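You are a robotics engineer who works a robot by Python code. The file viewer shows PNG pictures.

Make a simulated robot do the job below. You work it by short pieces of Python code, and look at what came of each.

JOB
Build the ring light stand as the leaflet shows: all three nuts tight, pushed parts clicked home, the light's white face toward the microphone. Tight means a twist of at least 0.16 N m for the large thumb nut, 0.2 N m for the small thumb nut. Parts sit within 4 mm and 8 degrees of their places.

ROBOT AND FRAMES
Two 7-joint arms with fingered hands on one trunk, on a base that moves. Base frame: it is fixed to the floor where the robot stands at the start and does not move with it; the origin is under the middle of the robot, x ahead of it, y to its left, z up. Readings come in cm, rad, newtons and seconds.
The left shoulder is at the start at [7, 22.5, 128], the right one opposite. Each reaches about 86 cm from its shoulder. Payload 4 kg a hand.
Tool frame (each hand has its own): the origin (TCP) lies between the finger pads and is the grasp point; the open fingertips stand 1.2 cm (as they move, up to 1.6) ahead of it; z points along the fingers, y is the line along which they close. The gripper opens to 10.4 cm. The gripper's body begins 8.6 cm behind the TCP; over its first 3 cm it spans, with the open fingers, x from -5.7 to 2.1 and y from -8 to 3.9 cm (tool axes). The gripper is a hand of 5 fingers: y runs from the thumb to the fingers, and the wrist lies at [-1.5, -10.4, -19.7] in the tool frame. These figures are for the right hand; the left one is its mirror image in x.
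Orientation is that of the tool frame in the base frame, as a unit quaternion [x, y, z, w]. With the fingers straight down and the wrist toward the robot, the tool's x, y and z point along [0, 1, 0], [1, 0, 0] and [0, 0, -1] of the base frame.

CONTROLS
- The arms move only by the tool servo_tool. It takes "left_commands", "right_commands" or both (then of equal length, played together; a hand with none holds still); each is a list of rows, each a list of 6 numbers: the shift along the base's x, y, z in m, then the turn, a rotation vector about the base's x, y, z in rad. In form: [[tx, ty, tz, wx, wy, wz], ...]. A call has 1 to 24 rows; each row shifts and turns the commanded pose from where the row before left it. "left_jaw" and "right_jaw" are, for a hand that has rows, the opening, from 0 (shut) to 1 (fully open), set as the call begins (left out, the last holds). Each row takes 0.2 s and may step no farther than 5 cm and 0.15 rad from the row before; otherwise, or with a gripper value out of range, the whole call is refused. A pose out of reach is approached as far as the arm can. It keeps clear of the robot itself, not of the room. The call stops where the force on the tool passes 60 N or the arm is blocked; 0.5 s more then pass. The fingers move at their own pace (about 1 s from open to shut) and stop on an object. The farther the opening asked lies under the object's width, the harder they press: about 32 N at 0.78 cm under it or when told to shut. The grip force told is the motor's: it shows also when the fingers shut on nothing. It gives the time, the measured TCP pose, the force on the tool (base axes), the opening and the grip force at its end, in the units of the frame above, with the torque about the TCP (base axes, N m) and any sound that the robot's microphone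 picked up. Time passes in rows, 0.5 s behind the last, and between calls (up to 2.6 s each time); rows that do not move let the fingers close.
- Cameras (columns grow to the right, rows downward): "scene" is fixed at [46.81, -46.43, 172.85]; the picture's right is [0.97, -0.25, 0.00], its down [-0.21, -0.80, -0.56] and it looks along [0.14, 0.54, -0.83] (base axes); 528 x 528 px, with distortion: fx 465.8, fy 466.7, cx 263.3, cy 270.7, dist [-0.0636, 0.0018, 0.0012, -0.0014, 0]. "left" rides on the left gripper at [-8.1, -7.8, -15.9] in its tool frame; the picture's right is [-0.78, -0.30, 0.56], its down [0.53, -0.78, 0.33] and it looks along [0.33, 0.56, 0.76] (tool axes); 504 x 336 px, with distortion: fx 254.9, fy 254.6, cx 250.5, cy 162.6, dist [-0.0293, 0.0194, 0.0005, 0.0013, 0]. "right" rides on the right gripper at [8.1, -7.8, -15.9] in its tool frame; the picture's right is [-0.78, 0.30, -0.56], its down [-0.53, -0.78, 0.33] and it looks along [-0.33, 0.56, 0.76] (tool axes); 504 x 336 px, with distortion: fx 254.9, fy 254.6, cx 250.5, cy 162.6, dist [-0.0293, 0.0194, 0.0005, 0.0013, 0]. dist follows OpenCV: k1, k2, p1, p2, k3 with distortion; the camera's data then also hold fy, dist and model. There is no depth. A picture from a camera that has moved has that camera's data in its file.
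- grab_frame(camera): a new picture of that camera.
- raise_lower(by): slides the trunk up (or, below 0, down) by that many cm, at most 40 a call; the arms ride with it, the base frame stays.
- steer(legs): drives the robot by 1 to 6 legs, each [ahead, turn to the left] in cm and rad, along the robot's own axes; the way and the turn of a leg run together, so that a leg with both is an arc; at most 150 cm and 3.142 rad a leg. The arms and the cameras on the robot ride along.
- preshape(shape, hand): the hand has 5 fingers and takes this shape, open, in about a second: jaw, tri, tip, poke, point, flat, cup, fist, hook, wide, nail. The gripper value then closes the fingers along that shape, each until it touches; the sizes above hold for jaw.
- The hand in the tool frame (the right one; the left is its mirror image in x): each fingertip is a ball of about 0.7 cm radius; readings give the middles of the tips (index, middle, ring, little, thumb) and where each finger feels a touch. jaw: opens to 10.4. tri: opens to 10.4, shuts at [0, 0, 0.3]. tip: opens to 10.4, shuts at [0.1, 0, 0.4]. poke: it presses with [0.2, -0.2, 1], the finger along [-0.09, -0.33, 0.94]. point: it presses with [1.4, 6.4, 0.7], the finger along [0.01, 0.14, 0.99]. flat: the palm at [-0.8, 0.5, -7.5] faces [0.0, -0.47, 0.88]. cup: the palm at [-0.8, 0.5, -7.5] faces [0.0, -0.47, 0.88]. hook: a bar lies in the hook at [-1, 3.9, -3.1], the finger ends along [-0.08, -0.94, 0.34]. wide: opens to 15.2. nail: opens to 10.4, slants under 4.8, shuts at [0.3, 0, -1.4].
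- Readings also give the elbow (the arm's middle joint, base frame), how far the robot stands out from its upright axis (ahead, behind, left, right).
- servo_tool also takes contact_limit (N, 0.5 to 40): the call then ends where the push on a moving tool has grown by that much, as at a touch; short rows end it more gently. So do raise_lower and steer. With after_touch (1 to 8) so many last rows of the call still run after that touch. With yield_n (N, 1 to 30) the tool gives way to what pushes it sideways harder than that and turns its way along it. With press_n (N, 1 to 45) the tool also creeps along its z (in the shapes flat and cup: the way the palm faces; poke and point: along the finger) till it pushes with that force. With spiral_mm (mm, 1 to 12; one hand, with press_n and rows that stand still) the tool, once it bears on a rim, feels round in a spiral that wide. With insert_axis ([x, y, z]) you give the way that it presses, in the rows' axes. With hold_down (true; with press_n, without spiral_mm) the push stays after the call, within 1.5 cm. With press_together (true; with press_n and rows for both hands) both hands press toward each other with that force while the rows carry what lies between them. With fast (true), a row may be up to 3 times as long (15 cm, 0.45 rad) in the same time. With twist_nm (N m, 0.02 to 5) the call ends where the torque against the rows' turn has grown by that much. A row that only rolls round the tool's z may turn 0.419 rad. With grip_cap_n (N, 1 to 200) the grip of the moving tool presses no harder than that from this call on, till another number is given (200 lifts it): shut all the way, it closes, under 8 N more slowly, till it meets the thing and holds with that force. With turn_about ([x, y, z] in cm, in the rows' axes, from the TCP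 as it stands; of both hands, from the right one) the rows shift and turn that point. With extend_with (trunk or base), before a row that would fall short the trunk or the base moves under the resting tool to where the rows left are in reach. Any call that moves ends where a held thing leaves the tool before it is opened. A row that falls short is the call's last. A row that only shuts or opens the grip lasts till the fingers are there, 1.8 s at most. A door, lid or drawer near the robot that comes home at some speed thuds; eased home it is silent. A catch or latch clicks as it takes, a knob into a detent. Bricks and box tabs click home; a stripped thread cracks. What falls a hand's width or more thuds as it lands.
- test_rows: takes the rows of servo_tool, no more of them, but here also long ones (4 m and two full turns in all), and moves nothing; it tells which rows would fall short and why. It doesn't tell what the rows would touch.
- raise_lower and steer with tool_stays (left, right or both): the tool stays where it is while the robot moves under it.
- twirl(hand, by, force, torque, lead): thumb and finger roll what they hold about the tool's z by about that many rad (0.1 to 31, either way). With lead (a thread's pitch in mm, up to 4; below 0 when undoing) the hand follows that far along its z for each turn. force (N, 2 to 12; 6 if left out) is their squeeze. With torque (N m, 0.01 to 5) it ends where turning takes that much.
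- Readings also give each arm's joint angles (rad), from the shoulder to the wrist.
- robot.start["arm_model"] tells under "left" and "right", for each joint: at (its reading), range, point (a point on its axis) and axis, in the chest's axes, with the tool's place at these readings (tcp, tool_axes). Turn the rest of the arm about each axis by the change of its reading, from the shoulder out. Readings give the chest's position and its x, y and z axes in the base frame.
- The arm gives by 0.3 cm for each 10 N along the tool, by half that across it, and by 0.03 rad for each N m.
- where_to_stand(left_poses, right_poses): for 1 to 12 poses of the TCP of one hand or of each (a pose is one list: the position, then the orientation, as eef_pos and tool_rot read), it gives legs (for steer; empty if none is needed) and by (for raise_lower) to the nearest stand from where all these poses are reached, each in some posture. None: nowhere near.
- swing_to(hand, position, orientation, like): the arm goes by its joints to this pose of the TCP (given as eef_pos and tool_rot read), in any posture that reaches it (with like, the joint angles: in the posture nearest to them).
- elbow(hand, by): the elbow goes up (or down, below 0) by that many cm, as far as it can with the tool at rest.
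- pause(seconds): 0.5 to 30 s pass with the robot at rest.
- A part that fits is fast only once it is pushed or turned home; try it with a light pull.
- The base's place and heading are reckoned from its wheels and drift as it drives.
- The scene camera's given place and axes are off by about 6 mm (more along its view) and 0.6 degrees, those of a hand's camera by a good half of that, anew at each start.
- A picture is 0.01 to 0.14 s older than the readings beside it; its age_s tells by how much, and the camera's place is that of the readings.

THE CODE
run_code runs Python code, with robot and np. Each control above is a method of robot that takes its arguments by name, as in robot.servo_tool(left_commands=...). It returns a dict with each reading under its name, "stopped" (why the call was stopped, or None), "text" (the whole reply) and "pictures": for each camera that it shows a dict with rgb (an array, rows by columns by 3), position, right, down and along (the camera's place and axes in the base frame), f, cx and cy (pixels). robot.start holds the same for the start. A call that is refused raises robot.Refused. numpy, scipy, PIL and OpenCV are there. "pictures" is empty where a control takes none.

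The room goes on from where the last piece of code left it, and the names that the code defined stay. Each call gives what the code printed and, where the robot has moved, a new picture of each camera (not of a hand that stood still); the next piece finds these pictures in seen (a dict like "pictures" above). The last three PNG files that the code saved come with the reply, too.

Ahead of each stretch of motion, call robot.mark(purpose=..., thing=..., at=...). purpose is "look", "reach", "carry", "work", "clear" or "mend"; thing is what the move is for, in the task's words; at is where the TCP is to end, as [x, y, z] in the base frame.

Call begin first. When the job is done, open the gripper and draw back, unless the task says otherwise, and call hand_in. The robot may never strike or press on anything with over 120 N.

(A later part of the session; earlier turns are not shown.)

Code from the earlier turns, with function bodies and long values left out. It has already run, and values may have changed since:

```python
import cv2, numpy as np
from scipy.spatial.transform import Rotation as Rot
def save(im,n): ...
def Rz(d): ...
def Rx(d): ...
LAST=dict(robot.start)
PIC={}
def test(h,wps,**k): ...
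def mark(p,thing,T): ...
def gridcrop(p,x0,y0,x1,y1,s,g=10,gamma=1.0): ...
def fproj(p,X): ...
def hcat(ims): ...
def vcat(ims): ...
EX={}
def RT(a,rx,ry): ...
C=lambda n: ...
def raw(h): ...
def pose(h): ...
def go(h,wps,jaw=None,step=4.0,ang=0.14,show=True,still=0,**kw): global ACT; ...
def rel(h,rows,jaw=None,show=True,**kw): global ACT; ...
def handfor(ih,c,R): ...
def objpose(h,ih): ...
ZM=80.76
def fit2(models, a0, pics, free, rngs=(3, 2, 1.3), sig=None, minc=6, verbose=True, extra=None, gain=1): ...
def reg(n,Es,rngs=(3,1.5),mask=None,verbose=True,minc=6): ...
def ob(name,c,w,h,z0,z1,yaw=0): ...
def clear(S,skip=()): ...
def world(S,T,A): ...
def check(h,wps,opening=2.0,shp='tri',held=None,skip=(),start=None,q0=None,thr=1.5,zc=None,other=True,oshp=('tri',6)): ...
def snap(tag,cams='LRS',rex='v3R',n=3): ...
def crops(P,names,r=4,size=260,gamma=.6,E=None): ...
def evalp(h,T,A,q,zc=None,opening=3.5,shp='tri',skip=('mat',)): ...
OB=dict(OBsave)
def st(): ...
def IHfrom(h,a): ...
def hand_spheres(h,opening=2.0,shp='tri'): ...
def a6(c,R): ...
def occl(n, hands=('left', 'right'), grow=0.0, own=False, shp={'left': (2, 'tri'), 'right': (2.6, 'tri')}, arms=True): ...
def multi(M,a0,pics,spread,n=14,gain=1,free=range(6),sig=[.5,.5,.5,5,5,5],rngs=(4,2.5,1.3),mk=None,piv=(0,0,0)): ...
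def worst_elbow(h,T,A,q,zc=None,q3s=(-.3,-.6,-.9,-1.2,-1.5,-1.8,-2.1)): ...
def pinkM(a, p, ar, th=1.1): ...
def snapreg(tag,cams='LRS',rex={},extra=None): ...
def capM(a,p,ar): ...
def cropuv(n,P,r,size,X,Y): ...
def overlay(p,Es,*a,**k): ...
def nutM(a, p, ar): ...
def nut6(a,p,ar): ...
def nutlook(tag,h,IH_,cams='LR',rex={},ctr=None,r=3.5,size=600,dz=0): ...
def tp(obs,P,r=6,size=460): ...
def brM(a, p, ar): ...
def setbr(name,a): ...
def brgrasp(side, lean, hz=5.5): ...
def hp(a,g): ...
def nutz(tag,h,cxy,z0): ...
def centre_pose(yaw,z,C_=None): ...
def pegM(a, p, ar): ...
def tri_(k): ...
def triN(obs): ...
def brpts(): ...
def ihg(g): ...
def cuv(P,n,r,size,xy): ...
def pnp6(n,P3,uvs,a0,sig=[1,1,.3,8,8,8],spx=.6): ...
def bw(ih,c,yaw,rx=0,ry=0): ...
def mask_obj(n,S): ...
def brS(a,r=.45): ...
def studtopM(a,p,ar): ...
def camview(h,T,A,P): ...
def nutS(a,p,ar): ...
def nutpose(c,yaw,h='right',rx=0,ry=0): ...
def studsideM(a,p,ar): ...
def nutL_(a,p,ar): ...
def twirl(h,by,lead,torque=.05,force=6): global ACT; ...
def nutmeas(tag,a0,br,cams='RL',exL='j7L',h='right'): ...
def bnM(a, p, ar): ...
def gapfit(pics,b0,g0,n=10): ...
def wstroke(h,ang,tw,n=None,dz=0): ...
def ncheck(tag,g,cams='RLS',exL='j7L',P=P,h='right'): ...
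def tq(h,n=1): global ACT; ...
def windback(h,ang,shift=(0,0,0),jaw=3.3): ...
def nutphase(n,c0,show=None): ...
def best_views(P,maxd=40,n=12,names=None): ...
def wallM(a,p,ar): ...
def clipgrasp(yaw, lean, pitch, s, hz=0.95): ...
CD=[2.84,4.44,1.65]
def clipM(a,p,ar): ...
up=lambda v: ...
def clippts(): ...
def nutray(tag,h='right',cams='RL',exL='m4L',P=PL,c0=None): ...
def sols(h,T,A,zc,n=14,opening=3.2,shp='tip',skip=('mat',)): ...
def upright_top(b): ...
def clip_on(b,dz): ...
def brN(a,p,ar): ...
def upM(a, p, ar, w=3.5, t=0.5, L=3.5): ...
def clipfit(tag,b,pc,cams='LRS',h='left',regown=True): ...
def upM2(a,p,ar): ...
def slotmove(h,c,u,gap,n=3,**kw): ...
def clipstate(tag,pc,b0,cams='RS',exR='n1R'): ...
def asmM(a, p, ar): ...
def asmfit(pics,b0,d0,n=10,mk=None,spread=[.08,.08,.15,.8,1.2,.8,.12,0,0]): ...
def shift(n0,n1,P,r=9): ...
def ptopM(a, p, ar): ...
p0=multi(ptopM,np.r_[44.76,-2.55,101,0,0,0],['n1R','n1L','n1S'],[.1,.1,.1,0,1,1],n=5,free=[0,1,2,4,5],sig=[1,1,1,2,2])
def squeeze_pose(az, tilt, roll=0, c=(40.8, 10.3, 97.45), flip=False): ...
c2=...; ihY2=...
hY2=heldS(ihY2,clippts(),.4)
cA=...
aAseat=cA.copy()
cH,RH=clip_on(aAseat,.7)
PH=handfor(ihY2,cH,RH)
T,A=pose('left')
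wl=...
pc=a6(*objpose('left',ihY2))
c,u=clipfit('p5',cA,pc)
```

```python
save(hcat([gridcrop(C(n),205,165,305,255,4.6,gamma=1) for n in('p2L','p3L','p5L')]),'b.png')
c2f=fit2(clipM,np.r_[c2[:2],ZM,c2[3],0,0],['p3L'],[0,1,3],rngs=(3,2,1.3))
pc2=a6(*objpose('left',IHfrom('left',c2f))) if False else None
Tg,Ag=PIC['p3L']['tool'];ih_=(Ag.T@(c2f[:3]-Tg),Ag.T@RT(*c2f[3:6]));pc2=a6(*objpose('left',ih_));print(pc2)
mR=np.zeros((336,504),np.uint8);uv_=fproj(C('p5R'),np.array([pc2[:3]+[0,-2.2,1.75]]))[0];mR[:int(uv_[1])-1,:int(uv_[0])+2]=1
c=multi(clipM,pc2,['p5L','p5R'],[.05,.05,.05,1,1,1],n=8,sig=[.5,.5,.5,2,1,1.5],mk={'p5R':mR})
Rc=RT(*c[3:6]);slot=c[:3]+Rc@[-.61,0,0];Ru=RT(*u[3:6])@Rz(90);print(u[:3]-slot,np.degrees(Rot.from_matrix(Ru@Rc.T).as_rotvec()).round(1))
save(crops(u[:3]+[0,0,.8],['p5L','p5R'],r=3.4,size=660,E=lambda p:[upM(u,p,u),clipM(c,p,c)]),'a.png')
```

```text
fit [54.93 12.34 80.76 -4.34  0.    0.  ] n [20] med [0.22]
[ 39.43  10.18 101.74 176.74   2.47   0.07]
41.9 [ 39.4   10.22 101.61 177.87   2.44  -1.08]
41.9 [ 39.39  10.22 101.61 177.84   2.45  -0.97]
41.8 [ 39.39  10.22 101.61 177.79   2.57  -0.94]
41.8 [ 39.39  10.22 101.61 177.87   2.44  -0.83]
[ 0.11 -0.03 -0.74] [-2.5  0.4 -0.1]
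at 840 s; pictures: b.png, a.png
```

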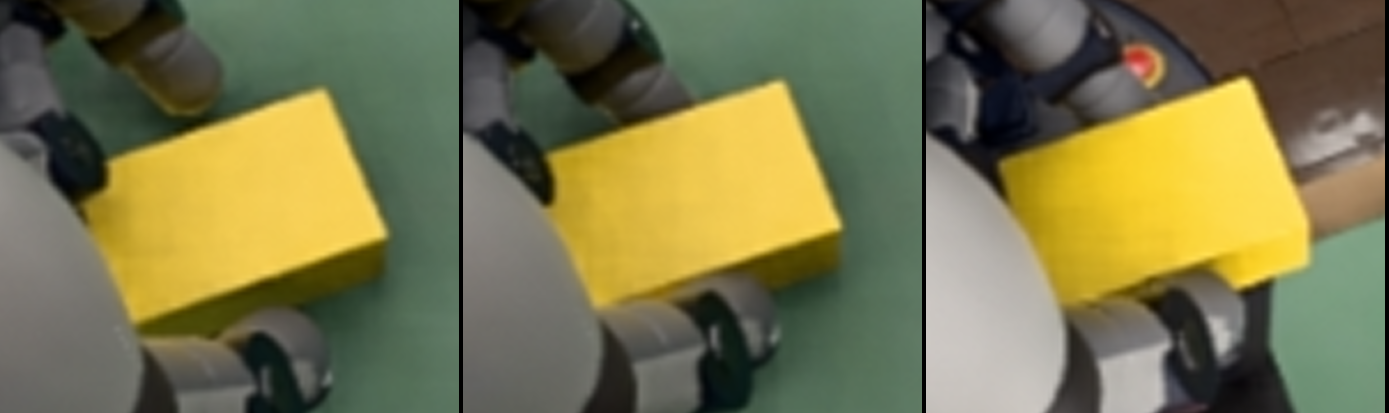

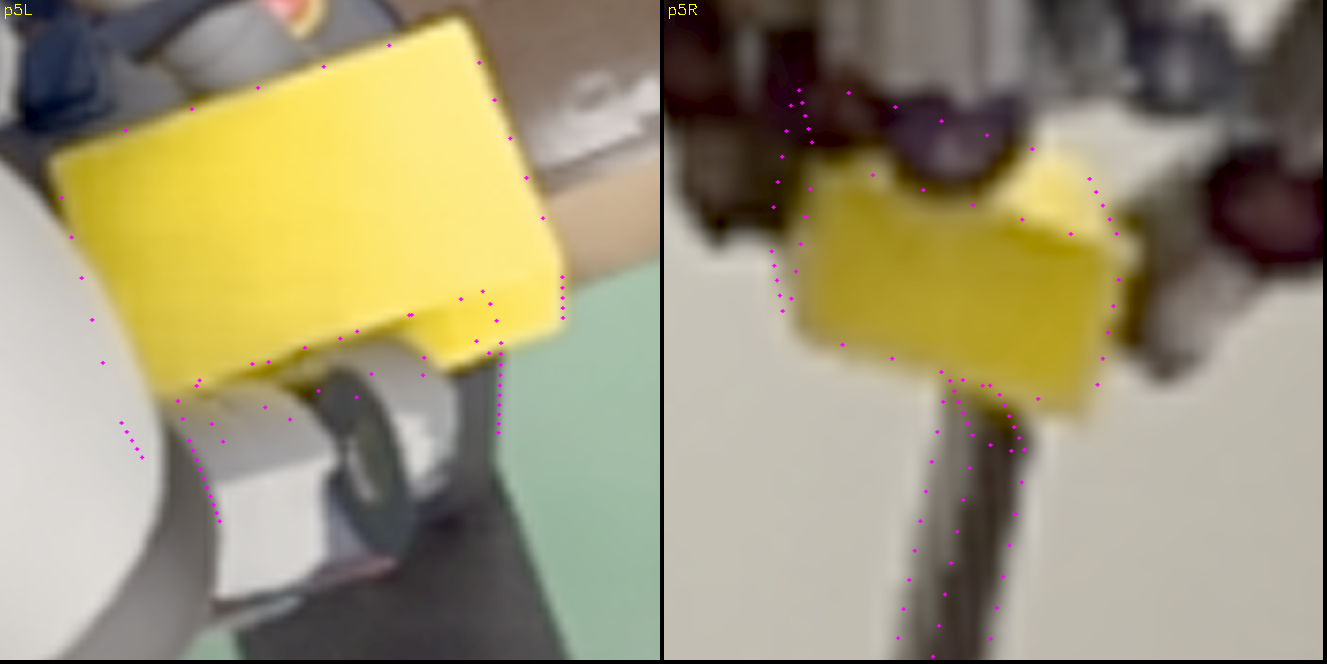

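```python
mark('carry','second yellow clip',pose('left')[0]+[.1,0,-.5])
r,pc=slotmove('left',c,u,.25,contact_limit=3)
def clipfit2(tag,pc,u0):
    snap(tag,'LR',rex=None,n=6);EX[tag+'R']=EX['p5R'].copy();EX[tag+'L']=np.zeros(6)
    reg(tag+'R',st()+[ptopM(p0,C(tag+'R'),p0)],rngs=(2,1.2),mask=occl(tag+'R'),verbose=False)
    clS=np.array([[*pc[:3]+RT(*pc[3:6])@[x,y,.8],1.15] for x in(-.6,.6) for y in(-1.4,0,1.4)]);mL=mask_obj(tag+'L',clS)
    reg(tag+'L',[brN(cA,C(tag+'L'),cA)]*2,rngs=(3,1.5,1.2),mask=mL)
    mR=np.zeros((336,504),np.uint8);uv_=fproj(C(tag+'R'),np.array([pc[:3]+[0,-2.2,1.75]]))[0];mR[:int(uv_[1])-1,:int(uv_[0])+2]=1
    c=multi(clipM,pc,[tag+'L',tag+'R'],[.05,.05,.05,1,.5,1],n=6,sig=[.5,.5,.5,2,.5,1.5],mk={tag+'R':mR})
    u=multi(upM,u0,[tag+'L',tag+'R'],[.04,.04,.02,.3,.3,.3],n=5,gain=.6,sig=[.2,.2,.05,.5,.5,.5],mk={tag+'L':mL,tag+'R':mask_obj(tag+'R',clS-[0,0,0,.2])})
    Rc=RT(*c[3:6]);slot=c[:3]+Rc@[-.61,0,0];Ru=RT(*u[3:6])@Rz(90);print('upright-slot',u[:3]-slot,np.degrees(Rot.from_matrix(Ru@Rc.T).as_rotvec()).round(1))
    save(crops(u[:3]+[0,0,.3],[tag+'L',tag+'R'],r=3.4,size=660,E=lambda p:[upM(u,p,u),clipM(c,p,c)]),'a.png');return c,u
c,u=clipfit2('p6',pc,u)
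```

```text
t 841.5 stopped: None | chest z 137.39
  left [ 39.57   9.98 102.56] y [-1.    0.02  0.01] z [ 0.    0.47 -0.88] F [-0.24  0.51  0.7 ] M [ 0.02  0.   -0.01] w 2.37 g 8.6 
    q [ 1.39  0.16 -1.9   1.38  1.94 -1.83 -1.76]
  > left_touch: [[-0.06, 1.37, 0.46], -, -, -, [-0.08, -1.49, 0.35]]
  > left joints allow a turn about the tool's z of: [1.396, -4.363]
reg p6L [-0.08 -0.01  0.02  0.01  0.08  0.02] 22 0.14
35.4 [ 39.51  10.14 101.27 178.54  -0.01  -0.97]
35.4 [ 39.51  10.14 101.26 178.61   0.01  -1.15]
35.4 [ 39.51  10.15 101.27 178.49   0.09  -0.88]
35.4 [ 39.51  10.14 101.27 178.64   0.01  -0.69]
34.9 [ 40.12  10.16 100.92  87.47  -0.01  -0.57]
34.7 [ 40.11  10.17 100.91  87.71  -0.19  -0.55]
34.7 [ 40.11  10.17 100.91  87.71  -0.25  -0.72]
34.5 [ 40.11  10.17 100.9   87.78  -0.19  -0.77]
upright-slot [-0.    0.03 -0.36] [ 0.   0.4 -1.1]
at 841 s; pictures: scene, left, a.png
```

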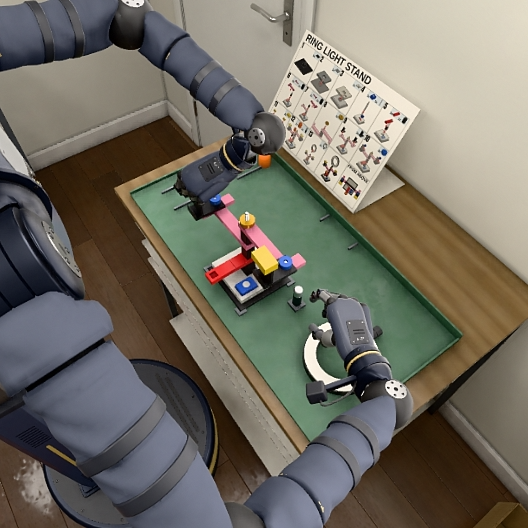

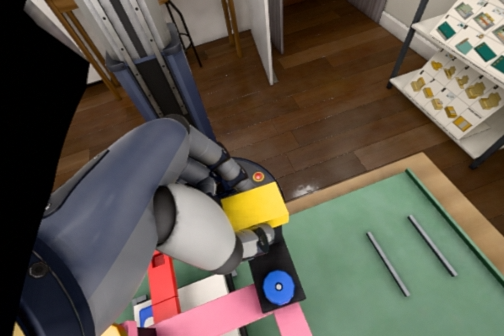

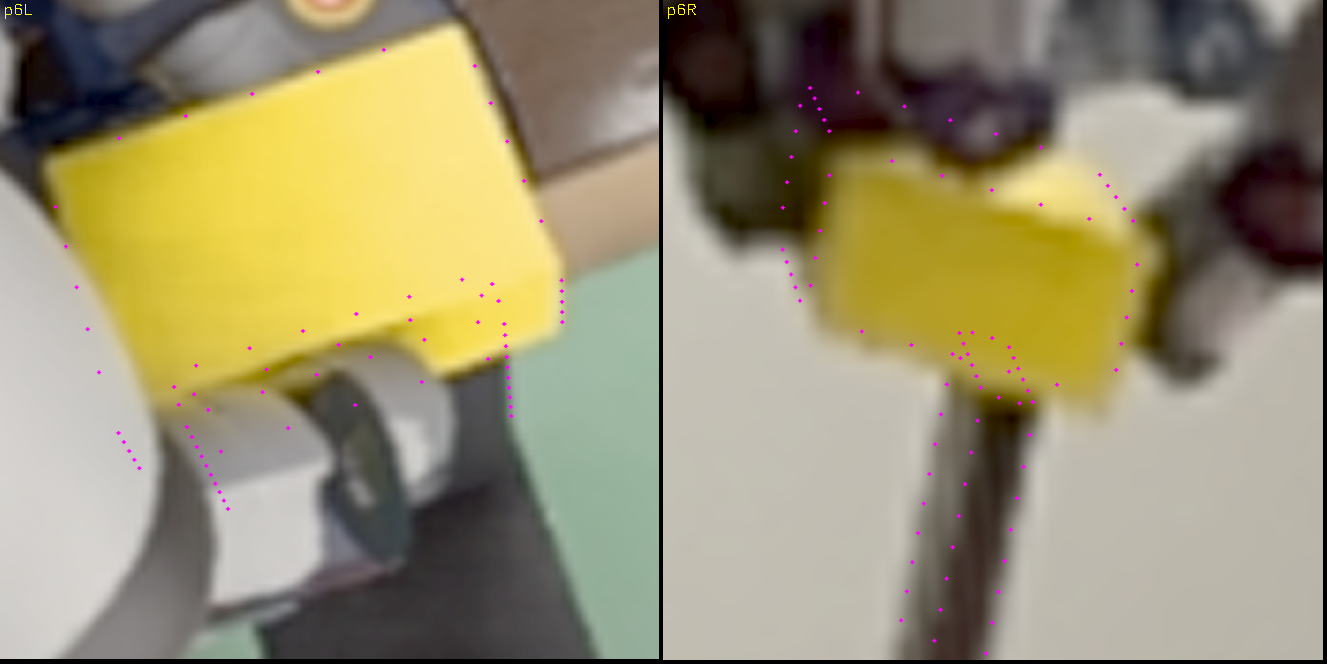

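```python
import inspect
print(pose('left')[0], pose('right')[0])
print(c,u)
print(list(OB.keys()) if isinstance(OB,dict) else OB)
```

```text
[ 39.57   9.98 102.56] [ 43.57 -26.04  99.26]
[ 39.51  10.14 101.27 178.54  -0.01  -0.97] [ 40.12  10.16 100.92  87.47  -0.01  -0.57]
['mat', 'cover', 'remote', 'backwall', 'rimL', 'rimR', 'orange', 'mic', 'leaf0', 'leaf1', 'leaf2', 'leaf3', 'leaf4', 'leaf5', 'pole', 'stud', 'spA', 'baseplate', 'hx0', 'hy0', 'hx1', 'hy1', 'hx2', 'hy2', 'hx3', 'hy3', 'redarm', 'spB', 'pinkL', 'pinkLT', 'studL', 'spC', 'pinkR', 'pinkRT', 'studR', 'ring0', 'ring1', 'ring2', 'ring3', 'ring4', 'ring5', 'ring6', 'ring7', 'ring8', 'ring9', 'ring10', 'ring11', 'ringstub', 'nutL', 'brA', 'brAu', 'brAl', 'brB', 'brBu', 'brBl', 'nutR', 'nutLs', 'clipR']
at 841 s; pictures: none, as the robot has not moved
```

```python
print(CD)
c,u=clipfit2('q0',c,u)
print(c,u)
```

```text
[2.84, 4.44, 1.65]
reg q0L [-0.09 -0.01  0.03  0.03  0.09  0.03] 24 0.13
34.6 [ 39.5   10.14 101.28 178.69  -0.    -1.04]
34.5 [ 39.5   10.14 101.28 178.64   0.1   -0.93]
34.5 [ 39.49  10.14 101.28 178.77   0.01  -0.69]
34.5 [ 39.5   10.14 101.28 178.75   0.01  -1.19]
36.7 [ 40.11  10.17 100.93  87.62  -0.28  -0.63]
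36.6 [ 40.11  10.17 100.93  87.52  -0.27  -0.58]
36.3 [ 40.12  10.17 100.94  87.57  -0.27  -0.43]
35.8 [ 40.12  10.16 100.94  87.26  -0.03  -0.43]
upright-slot [ 0.    0.04 -0.36] [-0.3  0.4 -1.1]
[ 39.5   10.14 101.28 178.69  -0.    -1.04] [ 40.11  10.17 100.93  87.62  -0.28  -0.63]
at 841 s; pictures: a.png
```

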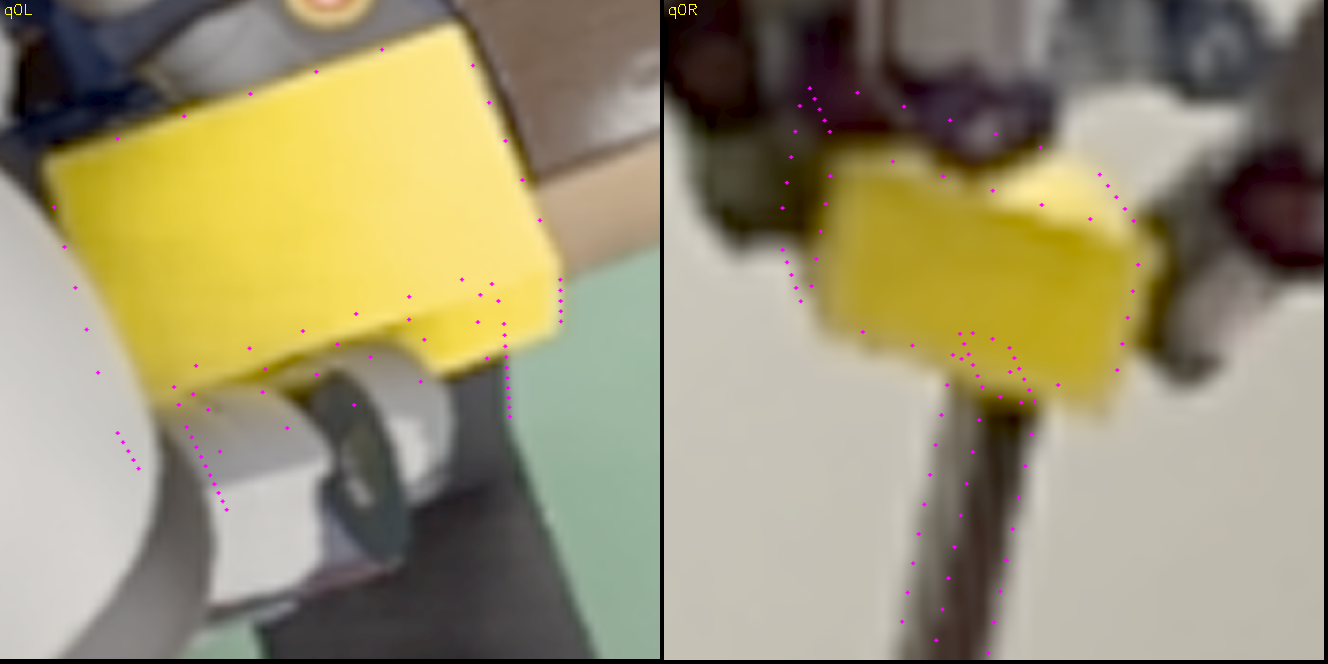

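```python
mark('carry','left yellow clip',pose('left')[0]+[0,0,-1.4])
r,pc=slotmove('left',c,u,0.1,n=2,contact_limit=2.0)
print(pose('left')[0],r['stopped'],r.get('heard'))
if not r['stopped']:
    r=rel('left',[[0,0,-.2]]*7,contact_limit=2.0);print(pose('left')[0],r['stopped'],r.get('heard'))
```

```text
t 842.2 stopped: None | chest z 137.39
  left [ 39.53  10.02 102.29] y [-1.    0.04  0.02] z [ 0.01  0.47 -0.88] F [0.05 0.73 0.  ] M [0.02 0.05 0.01] w 2.34 g 8.6 
    q [ 1.38  0.16 -1.9   1.38  1.94 -1.83 -1.78]
  > left_touch: [[-0.06, 1.29, 0.37], -, -, -, [-0.09, -1.52, 0.27]]
  > left joints allow a turn about the tool's z of: [1.396, -4.363]
[ 39.53  10.02 102.29] None None
t 844.1 stopped: stopped in row 7 (left hand): the force on the tool changed by as much as was asked; the commanded pose now lies on the row's line, as far along as the tool got | chest z 137.39
  left [ 39.47   9.99 101.26] y [-1.    0.04  0.01] z [ 0.01  0.47 -0.88] F [-0.77  1.98  1.7 ] M [0.01 0.02 0.  ] w 2.31 g 8.8 
    q [ 1.36  0.16 -1.9   1.36  1.92 -1.82 -1.79]
  > left_touch: [[-0.17, 1.37, 0.36], -, -, -, [-0.09, -1.41, 0.33]]
  > left joints allow a turn about the tool's z of: [1.396, -4.363]
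  > stopped in row 7 (left hand): the force on the tool changed by as much as was asked; the commanded pose now lies on the row's line, as far along as the tool got
[ 39.47   9.99 101.26] stopped in row 7 (left hand): the force on the tool changed by as much as was asked; the commanded pose now lies on the row's line, as far along as the tool got None
at 844 s; pictures: scene, left
```

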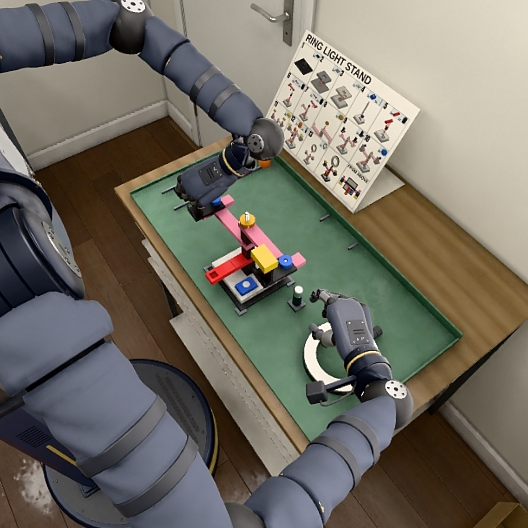

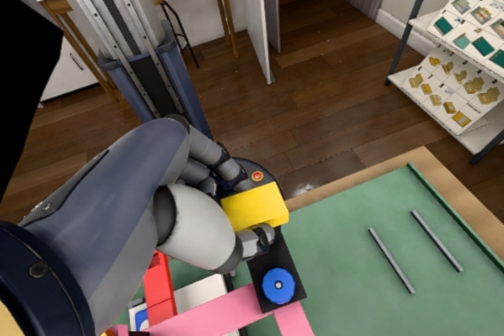

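```python
snap('q1','LR',rex=None,n=6);EX['q1R']=EX['q0R'].copy();EX['q1L']=np.zeros(6)
pc=a6(*objpose('left',ihY2));print(pc)
save(crops([40.5,10.1,99],['q0R','q1R','q0L','q1L'],r=6,size=660),'a.png')
```

```text
[ 39.47  10.08  99.82 176.61  -1.97  -0.13]
at 844 s; pictures: a.png
```

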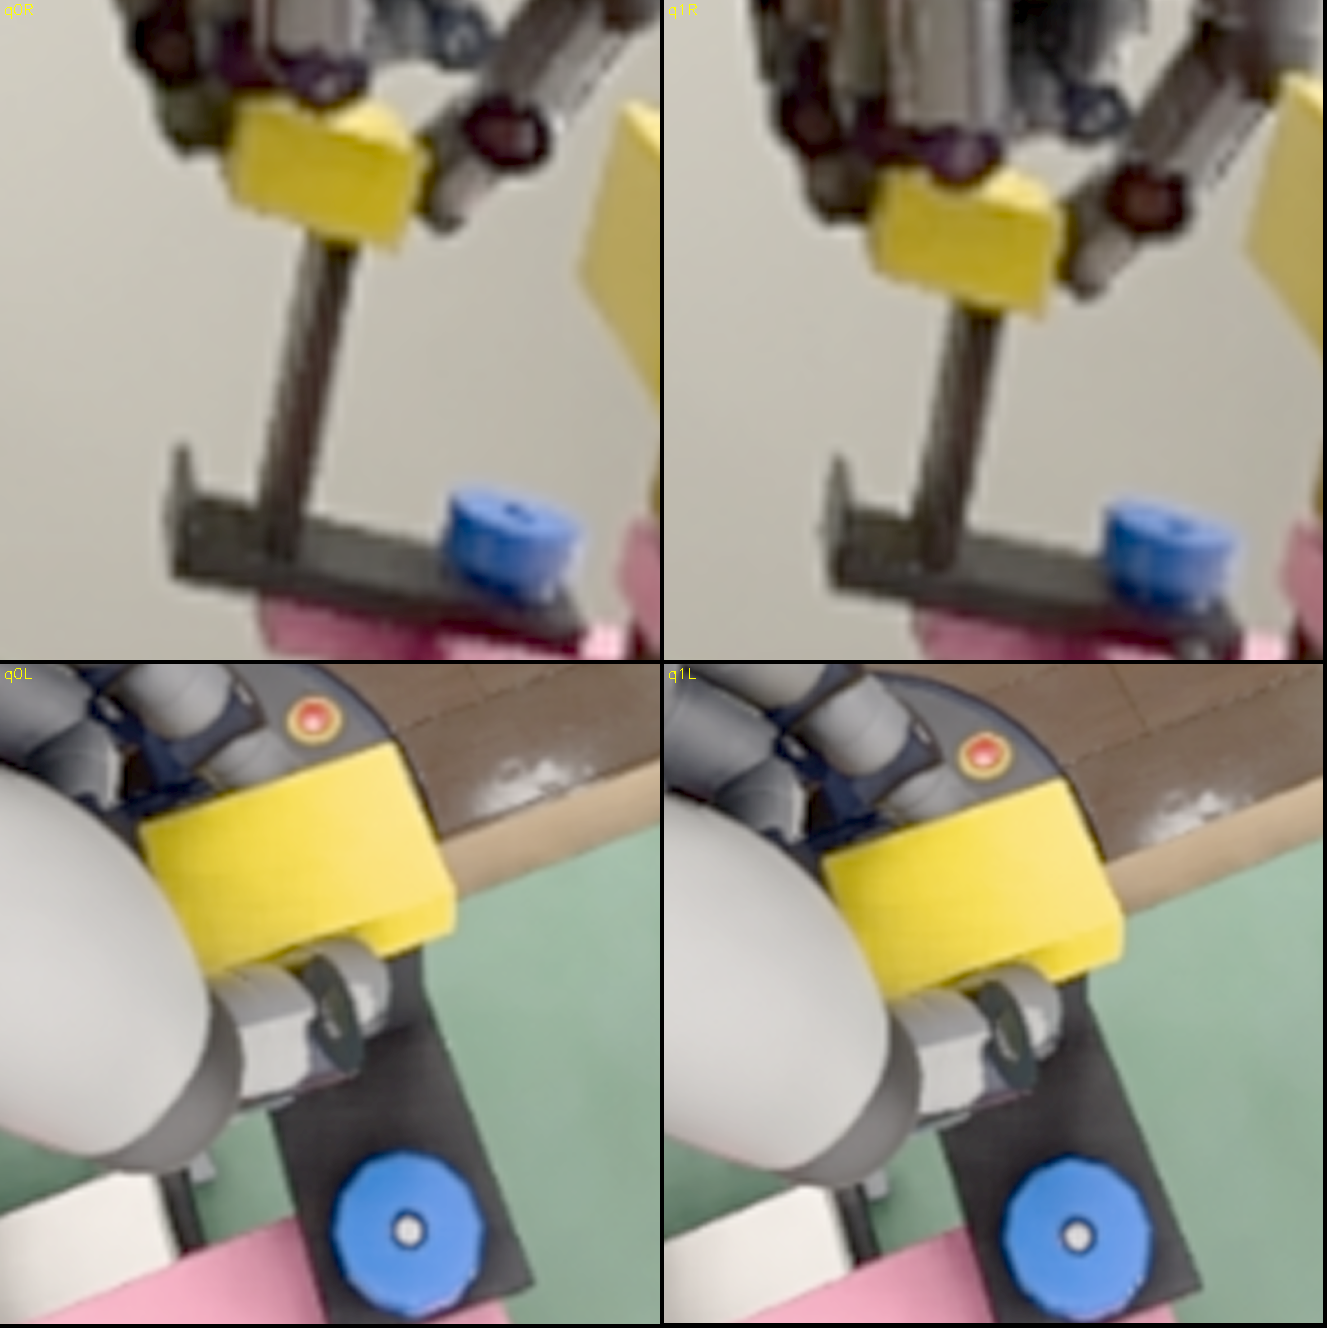

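```python
r=robot.pause(0.5) if False else None
reg('q1R',st()+[ptopM(p0,C('q1R'),p0)],rngs=(2,1.2),mask=occl('q1R'),verbose=True)
print(EX['q1R'],EX['q0R'])
print(pose('left')[1], raw('left')[1])
```

```text
reg q1R [-0.11  0.02 -0.    0.03 -0.04  0.04] 86 0.2
[-0.11  0.02 -0.    0.03 -0.04  0.04] [-0.15 -0.    0.    0.03 -0.07  0.04]
[[-0.04 -1.    0.01]
 [-0.88  0.04  0.47]
 [-0.47  0.01 -0.88]] [[-0.04 -1.    0.01]
 [-0.88  0.04  0.47]
 [-0.47  0.01 -0.88]]
at 844 s; pictures: none, as the robot has not moved
```

```python
mR=np.zeros((336,504),np.uint8)
a=asmfit(['q1R'],cA+[0,0,-.2,0,0,0],0.65)
b=multi(lambda a,p,ar:brN(a,p,ar),a[:6],['q1L'],[.08,.08,.1,.8,1,.8],n=6,sig=[.4,.4,.4,2,3,2],mk={'q1L':mask_obj('q1L',np.array([[*pc[:3]+RT(*pc[3:6])@[x,y,.8],1.15] for x in(-.6,.6) for y in(-1.4,0,1.4)]))})
cc=multi(clipM,pc,['q1L'],[.05,.05,.05,1,.5,1],n=6,sig=[.3,.3,.3,2,2,2])
print(cA,upright_top(b)[0],cc[:3]+RT(*cc[3:6])@[-.61,0,0])
save(vcat([crops([40.5,10.1,99],['q1R'],r=6,size=660,E=lambda p:[asmM(a,p,a)]),crops([40.5,10.1,99],['q1L'],r=6,size=660,E=lambda p:[brN(b,p,b),clipM(cc,p,cc)])]),'a.png')
```

```text
['q1R'] 104.2 [44.3   9.78 94.29 87.73  1.    0.01  0.87 -0.02  0.01]
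['q1R'] 104.2 [44.33  9.87 94.24 88.01  0.7  -0.16  0.83 -0.01  0.01]
8.6 [44.64  9.98 94.19 87.85  1.38  0.73]
8.5 [44.62  9.98 94.21 87.92  1.02 -0.16]
8.5 [44.69  9.97 94.22 87.61  1.54  0.2 ]
8.0 [44.57 10.   94.16 88.05  0.65 -0.32]
20.3 [ 39.45  10.24  99.81 177.73  -1.61  -0.89]
20.3 [ 39.46  10.24  99.82 177.64  -1.55  -0.89]
20.3 [ 39.45  10.24  99.8  177.55  -1.46  -0.75]
20.2 [ 39.45  10.25  99.81 177.35  -1.12  -0.77]
[44.46 10.04 94.56 87.67  0.68 -0.92] [ 40.48   9.98 100.84] [40.06 10.21 99.82]
at 844 s; pictures: a.png
```

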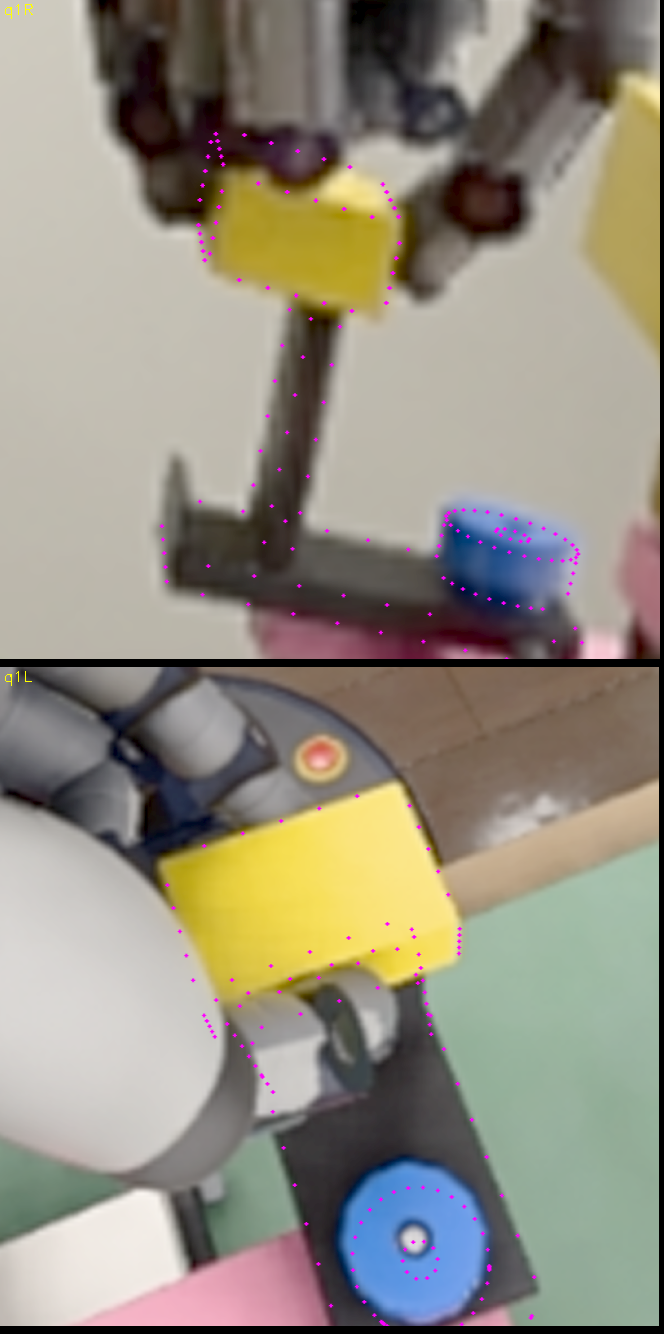

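```python
mark('work','left yellow clip',pose('left')[0]+[0,.15,-.45])
r=rel('left',[[0,.07,-.1],[0,.05,-.12],[0,.03,-.12],[0,.02,-.12],[0,0,0],[0,0,0]],contact_limit=1.8);print(pose('left')[0],r['stopped'],r.get('heard'))
snap('q2','R',rex=None,n=6);EX['q2R']=EX['q1R'].copy()
a=asmfit(['q2R'],a[:6],1.1)
save(crops([40.5,10.1,99],['q0R','q1R','q2R'],r=6,size=460),'a.png')
```

```text
t 845.5 stopped: None | chest z 137.39
  left [ 39.48  10.22 100.78] y [-1.    0.04  0.01] z [ 0.01  0.47 -0.88] F [ 0.05 -0.44  1.4 ] M [-0.02 -0.06  0.  ] w 2.31 g 8.7 
    q [ 1.36  0.17 -1.91  1.36  1.91 -1.81 -1.8 ]
  > left_mean force: [-0.01, -0.02, 1.28]
  > left_touch: [[-0.13, 1.31, 0.44], -, -, -, [-0.07, -1.53, 0.23]]
  > right_mean force: [-0.12, 0.21, 0.48]
  > left joints allow a turn about the tool's z of: [1.396, -4.363]
[ 39.48  10.22 100.78] None None
['q2R'] 105.2 [44.23  9.67 93.94 86.54 -1.38  0.52  0.97 -0.02  0.01]
['q2R'] 104.4 [44.27  9.77 93.92 87.13 -1.61  0.17  0.93 -0.02  0.  ]
at 845 s; pictures: scene, left, a.png
```

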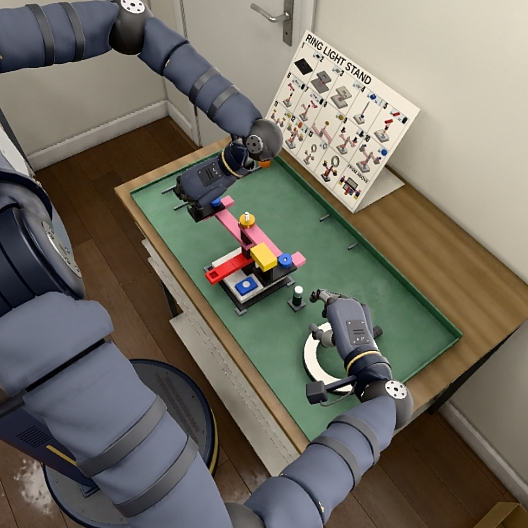

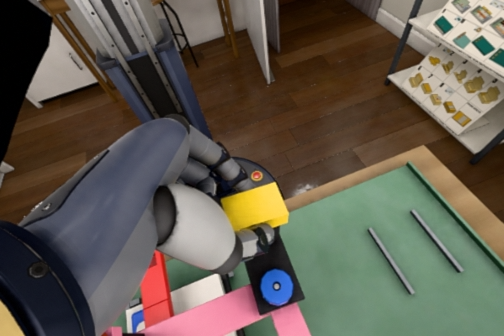

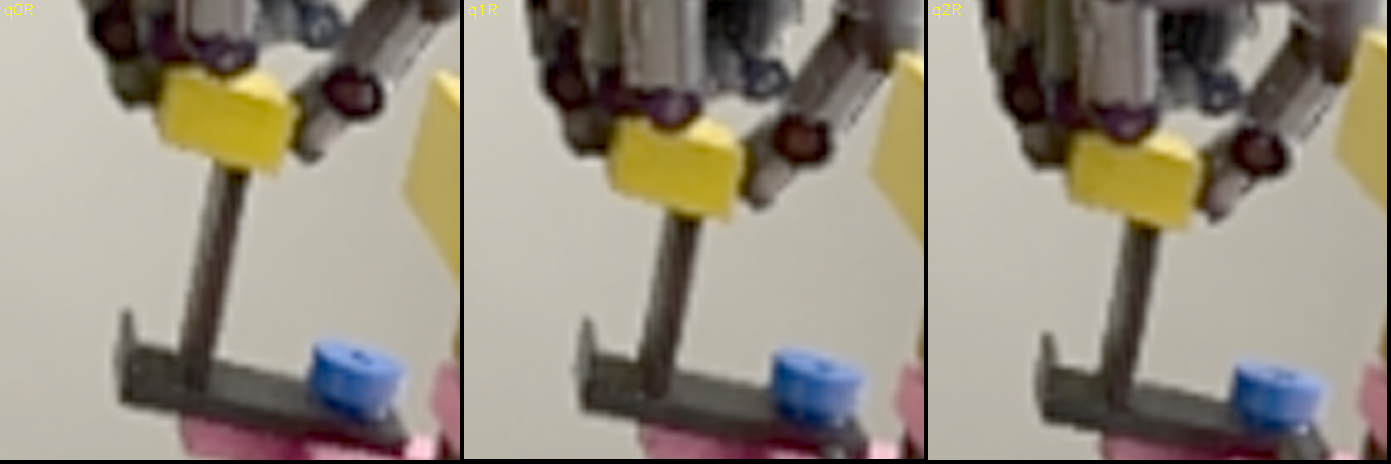

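```python
for k in ['pinkL','pinkLT','brA','brAu','brAl','nutLs','clipR','redarm','pole','stud','nutL']:print(k,OB[k][0],OB[k][1])
cl,Rl=clip_on(cA,-0.95);print(cl)
ob('clipL',cl[:2],2.84,4.44,cl[2],cl[2]+1.65,yaw=-2.3)
```

```text
pinkL [44.55  3.4  93.75] [1.42 7.4  0.65]
pinkLT [44.34  9.99 93.75] [4.22 1.22 0.65]
brA [42.21 10.13 94.86] [1.95 3.7  0.3 ]
brAu [40.21 10.21 97.88] [1.75 0.28 3.33]
brAl [38.71 10.27 95.28] [1.95 0.17 0.73]
nutLs [44.35  9.95 95.75] [1.25 1.25 0.75]
clipR [ 40.4 -15.4 105.4] [1.5 2.3 1. ]
redarm [40.23 -2.52 88.58] [5.9  1.4  0.67]
pole [44.72 -2.51 91.8 ] [0.67 0.67 7.8 ]
stud [ 44.76  -2.55 101.3 ] [0.35 0.35 1.7 ]
nutL [ 44.76  -2.55 100.35] [1.55 1.55 0.75]
[ 39.52  10.17 100.13]
at 845 s; pictures: none, as the robot has not moved
```

```python
H=hand_spheres('left',9.9,'tip')
for az in(-90,-70,-55,-40,-20,0):
  for tilt in(0,10,18):
    for roll in(0,):
        T,A=squeeze_pose(az,tilt,roll,c=(40.65,10.3,97.55))
        S=world(H,T,A);cl_=clear(S);w=sorted([(round(v[0],2),k,H[v[1],:3].round(1).tolist()) for k,v in cl_.items() if v[0]<.9])
        ti=T+A@[0,5.55,.33];th=T+A@[0,-5.65,.3]
        print(az,tilt,'idx',ti,'thumb',th,w[:3])
```

```text
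-90 0 idx [ 40.65  10.3  103.2 ] thumb [40.65 10.33 92.  ] [(0.35, 'pinkLT', [0.0, -5.6, 0.3]), (0.44, 'clipL', [-0.1, 5.4, -1.7])]
-90 10 idx [ 40.65   9.32 103.11] thumb [40.65 11.29 92.09] [(0.29, 'pinkLT', [0.0, -5.6, 0.3]), (0.56, 'clipL', [-0.1, 5.5, 0.4])]
-90 18 idx [ 40.65   8.55 102.92] thumb [40.65 12.04 92.28] [(0.33, 'clipL', [1.1, 1.6, -3.4]), (0.53, 'pinkLT', [0.0, -5.6, 0.3])]
-70 0 idx [ 40.65  10.3  103.2 ] thumb [40.64 10.33 92.  ] [(0.35, 'pinkLT', [0.0, -5.6, 0.3]), (0.44, 'clipL', [-0.1, 5.2, -2.6])]
-70 10 idx [ 40.99   9.38 103.11] thumb [40.31 11.23 92.09] [(0.28, 'pinkLT', [0.0, -5.6, 0.3]), (0.56, 'clipL', [-0.1, 5.5, 0.4])]
-70 18 idx [ 41.25   8.66 102.92] thumb [40.05 11.94 92.28] [(0.27, 'clipL', [1.1, 1.6, -3.4]), (0.46, 'pinkLT', [0.0, -5.6, 0.3]), (0.67, 'brAu', [1.1, 1.6, -3.4])]
-55 0 idx [ 40.65  10.3  103.2 ] thumb [40.63 10.32 92.  ] [(0.3, 'clipL', [-0.1, 5.2, -2.6]), (0.35, 'pinkLT', [0.0, -5.6, 0.3])]
-55 10 idx [ 41.21   9.5  103.11] thumb [40.08 11.11 92.09] [(0.26, 'pinkLT', [0.0, -5.6, 0.3]), (0.44, 'clipL', [1.1, 1.6, -3.4]), (0.87, 'brAu', [1.1, 1.6, -3.4])]
-55 18 idx [ 41.65   8.87 102.92] thumb [39.65 11.73 92.28] [(0.13, 'clipL', [1.1, 1.6, -3.4]), (0.4, 'pinkLT', [0.0, -5.6, 0.3]), (0.55, 'brAu', [1.1, 1.6, -3.4])]
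-40 0 idx [ 40.65  10.3  103.2 ] thumb [40.63 10.32 92.  ] [(0.25, 'clipL', [-0.1, 5.1, -3.4]), (0.35, 'pinkLT', [0.0, -5.6, 0.3])]
-40 10 idx [ 41.4    9.67 103.11] thumb [39.89 10.94 92.09] [(0.03, 'clipL', [1.1, 1.6, -3.4]), (0.28, 'pinkLT', [0.0, -5.6, 0.3])]
-40 18 idx [ 41.99   9.18 102.92] thumb [39.31 11.42 92.28] [(-0.22, 'clipL', [1.1, 1.6, -3.4]), (0.42, 'pinkLT', [0.0, -5.6, 0.3]), (0.58, 'brAu', [1.1, 1.6, -3.4])]
-20 0 idx [ 40.65  10.3  103.2 ] thumb [40.62 10.31 92.  ] [(0.22, 'clipL', [1.1, 1.6, -3.4]), (0.35, 'pinkLT', [0.0, -5.6, 0.3])]
-20 10 idx [ 41.57   9.96 103.11] thumb [39.72 10.64 92.09] [(-0.47, 'clipL', [1.1, 1.6, -3.4]), (0.32, 'pinkLT', [0.0, -5.6, 0.3])]
-20 18 idx [ 42.29   9.7  102.92] thumb [39.01 10.9  92.28] [(-0.9, 'clipL', [1.1, 1.6, -3.4]), (0.59, 'pinkLT', [0.0, -5.6, 0.3])]
0 0 idx [ 40.65  10.3  103.2 ] thumb [40.62 10.3  92.  ] [(0.34, 'clipL', [-0.1, 5.2, -2.6]), (0.35, 'pinkLT', [0.0, -5.6, 0.3])]
0 10 idx [ 41.63  10.3  103.11] thumb [39.66 10.3  92.09] [(0.01, 'clipL', [1.1, 1.6, -3.4]), (0.35, 'pinkLT', [0.0, -5.6, 0.3])]
0 18 idx [ 42.4   10.3  102.92] thumb [38.91 10.3  92.28] [(-0.38, 'clipL', [1.1, 1.6, -3.4]), (0.69, 'pinkLT', [0.0, -5.6, 0.3])]
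at 845 s; pictures: none, as the robot has not moved
```

```python
H=hand_spheres('left',9.6,'tip')
def sq2(az,ti,th):
    # line from thumb ball to index ball; fingers point toward az
    ti=np.array(ti,float);th=np.array(th,float);y=(ti-th)/np.linalg.norm(ti-th);z=np.array([np.cos(np.radians(az)),np.sin(np.radians(az)),0]);z=z-y*(z@y);z/=np.linalg.norm(z)
    A=np.c_[np.cross(y,z),y,z];return (ti+th)/2-A@[0,-.1,.4],A
q0=np.array([-0.2,0.25,-0.1,1.45,2.38,-1.2,-2.1])
for az in(-85,-75,-65,-55,-45,-30):
  for ty in(10.7,11.1):
    T,A=sq2(az,(40.05,9.95,102.48),(39.2,ty,93.86))
    S=world(H,T,A);cl_=clear(S);w=sorted([(round(v[0],2),k,H[v[1],:3].round(1).tolist()) for k,v in cl_.items() if v[0]<1.2])
    q,e,mg,ch,ca,el=evalp('left',T,A,q0,137.4,9.6,'tip',('clipL',))
    print(az,ty,T,'tilt %.1f'%np.degrees(np.arcsin(-A[2,2])),w[:3],'\n     ',q.round(2),round(e,2),round(mg,2),ca,el)
```

```text
-85 10.7 [39.6  10.71 98.31] tilt 5.4 [(0.27, 'pinkLT', [0.0, -5.5, 0.3]), (0.8, 'clipL', [1.1, 1.6, -3.4]), (0.98, 'brA', [0.0, -5.5, 0.3])] 
      [ 0.09  0.29 -0.22  1.03  2.48 -1.69 -1.97] 0.0 0.32 (4.6, 'mat') [ 12.1   31.54 106.  ]
-85 11.1 [39.61 10.91 98.32] tilt 8.0 [(0.3, 'pinkLT', [0.0, -5.5, 0.3]), (0.9, 'clipL', [1.1, 1.6, -3.4]), (0.94, 'brA', [0.0, -5.6, -0.4])] 
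      [ 0.08  0.32 -0.24  1.07  2.47 -1.65 -1.97] 0.0 0.36 (5.5, 'mat') [ 11.75  32.46 106.23]
-75 10.7 [39.53 10.7  98.31] tilt 6.2 [(0.29, 'pinkLT', [0.0, -5.5, 0.3]), (0.84, 'clipL', [1.1, 1.6, -3.4]), (0.98, 'brA', [0.0, -5.5, 0.3])] 
      [-0.04  0.27 -0.14  1.17  2.48 -1.55 -2.04] 0.0 0.38 (4.9, 'mat') [  8.11  30.99 105.5 ]
-75 11.1 [39.54 10.89 98.33] tilt 8.7 [(0.31, 'pinkLT', [0.0, -5.5, 0.3]), (0.93, 'brA', [0.0, -5.6, -0.4]), (0.93, 'brAl', [0.0, -5.6, -0.4])] 
      [-0.05  0.3  -0.14  1.21  2.46 -1.51 -2.03] 0.0 0.4 (5.8, 'mat') [  7.76  31.72 105.7 ]
-65 10.7 [39.47 10.68 98.32] tilt 6.9 [(0.3, 'pinkLT', [0.0, -5.5, 0.3]), (0.77, 'clipL', [1.1, 1.6, -3.4]), (0.98, 'brA', [0.0, -5.5, 0.3])] 
      [-0.15  0.23 -0.08  1.29  2.49 -1.43 -2.14] 0.0 0.37 (5.1, 'mat') [  4.48  29.8  105.32]
-65 11.1 [39.47 10.87 98.33] tilt 9.2 [(0.32, 'pinkLT', [0.0, -5.5, 0.3]), (0.87, 'clipL', [1.1, 1.6, -3.4]), (0.92, 'brA', [0.0, -5.6, -0.4])] 
      [-0.16  0.25 -0.08  1.33  2.47 -1.39 -2.13] 0.0 0.39 (6.0, 'mat') [  4.13  30.48 105.51]
-55 10.7 [39.41 10.64 98.32] tilt 7.3 [(0.32, 'pinkLT', [0.0, -5.5, 0.3]), (0.57, 'clipL', [1.1, 1.6, -3.4]), (0.98, 'brA', [0.0, -5.5, 0.3])] 
      [-0.25  0.16 -0.02  1.38  2.49 -1.33 -2.24] 0.0 0.37 (5.4, 'mat') [  1.22  27.71 105.36]
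-55 11.1 [39.41 10.84 98.33] tilt 9.4 [(0.34, 'pinkLT', [0.0, -5.5, 0.3]), (0.67, 'clipL', [1.1, 1.6, -3.4]), (0.92, 'brA', [0.0, -5.6, -0.4])] 
      [-0.26  0.18 -0.02  1.42  2.47 -1.29 -2.23] 0.0 0.4 (6.3, 'mat') [  0.88  28.32 105.53]
-45 10.7 [39.35 10.6  98.32] tilt 7.5 [(0.31, 'clipL', [1.1, 1.6, -3.4]), (0.33, 'pinkLT', [0.0, -5.5, 0.3]), (0.97, 'brA', [0.0, -5.6, -0.4])] 
      [-0.33  0.07  0.04  1.46  2.48 -1.25 -2.35] 0.0 0.38 (6.4, 'mat') [ -1.51  24.83 105.65]
-45 11.1 [39.35 10.79 98.33] tilt 9.3 [(0.35, 'pinkLT', [0.0, -5.5, 0.3]), (0.41, 'clipL', [1.1, 1.6, -3.4]), (0.92, 'brA', [0.0, -5.6, -0.4])] 
      [-0.34  0.09  0.04  1.49  2.46 -1.22 -2.35] 0.0 0.4 (7.1, 'mat') [ -1.84  25.33 105.78]
-30 10.7 [39.29 10.51 98.32] tilt 7.3 [(0.35, 'clipL', [1.1, 1.6, -3.4]), (0.35, 'pinkLT', [0.0, -5.5, 0.3]), (0.98, 'brA', [0.0, -5.5, 0.3])] 
      [-0.42 -0.1   0.11  1.52  2.48 -1.18 -2.55] 0.0 0.3 (8.3, 'mat') [ -4.35  19.39 106.63]
-30 11.1 [39.29 10.71 98.33] tilt 8.6 [(0.36, 'pinkLT', [0.0, -5.5, 0.3]), (0.4, 'clipL', [1.1, 1.6, -3.4]), (0.94, 'brA', [0.0, -5.6, -0.4])] 
      [-0.43 -0.09  0.11  1.55  2.46 -1.16 -2.55] 0.0 0.31 (8.7, 'mat') [ -4.63  19.77 106.7 ]
at 845 s; pictures: none, as the robot has not moved
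```

```python
Ts,As=sq2(-70,(40.05,9.95,102.48),(39.2,10.85,93.86))
T0,A0=pose('left');print(np.degrees(Rot.from_matrix(As@A0.T).as_rotvec()),Ts)
from scipy.spatial.transform import Slerp
def sl(A,B,t):return Slerp([0,1],Rot.from_matrix([A,B]))(t).as_matrix()
P1=(T0+[0,-.3,3.6],A0)
Tp=Ts-As[:,2]*6.0
wpsq=[(np.array([38.5,13.5,108.5]),sl(A0,As,.3)),(np.array([37,18.5,105.5]),sl(A0,As,.7)),(Tp+[0,1,.8],sl(A0,As,.97)),(Tp+As[:,2]*1.5,As)]
q1=check('left',[P1],5.0,'tip',oshp=('tip',3.6))
q2=check('left',wpsq,9.6,'tip',start=P1,q0=q1,oshp=('tip',3.6))
test('left',[P1]+wpsq+[(Ts,As)])
```

```text
[-93.38  37.62 110.44] [39.5  10.76 98.32]
left n 2 ik err 0.00 q [ 1.42  0.18 -1.87  1.42  1.96 -1.85 -1.75] margin 0.15 j 6 other arm 24.1 elbow [ 39.65  26.29 131.72]
    clipL 1.1 at 0 [0.0, -3.2, 0.3]
left n 29 ik err 0.00 q [-0.1   0.53 -0.38  1.27  2.83 -1.43 -2.25] margin 0.03 j 5 other arm 27.2 elbow [  6.41  38.52 108.55]
every row is in reach
left fingertips at the last pose, as now bent (base frame): [[50.9, 23.1, 100.0], [47.5, 28.7, 98.6], [48.3, 30.3, 98.5], [48.9, 31.4, 98.3], [50.4, 23.5, 96.2]]
at 845 s; pictures: scene
```

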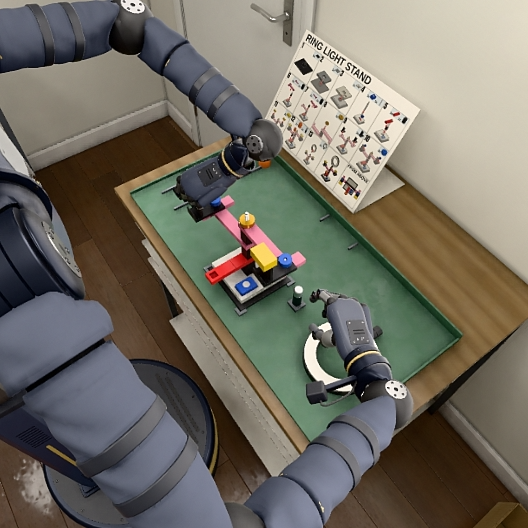

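```python
mark('reach','left yellow clip',Tp+As[:,2]*1.5)
r=rel('left',[[0,0,0]],jaw=0.48,show=False)
r=go('left',[P1],show=False)
r=go('left',wpsq,jaw=9.7/10.4)
print(pose('left')[0],np.degrees(Rot.from_matrix(As@pose('left')[1].T).as_rotvec()))
snap('q3','LR',rex=None,n=6);EX['q3R']=EX['q1R'].copy();EX['q3L']=np.zeros(6)
save(crops([39.5,10.5,98],['q3R','q3L'],r=8,size=690),'a.png')
```

```text
t 852.6 stopped: None | chest z 137.4
  left [38.17 15.08 99.19] y [ 0.09 -0.1   0.99] z [ 0.33 -0.93 -0.13] F [-0.14 -0.69  0.5 ] M [ 0.01  0.01 -0.03] w 9.49 g 0.1 
    q [-0.1   0.51 -0.32  1.27  2.79 -1.44 -2.22]
  > left joints allow a turn about the tool's z of: [1.396, -2.443]
[38.17 15.08 99.19] [0.02 0.18 0.04]
at 853 s; pictures: scene, left, a.png
```

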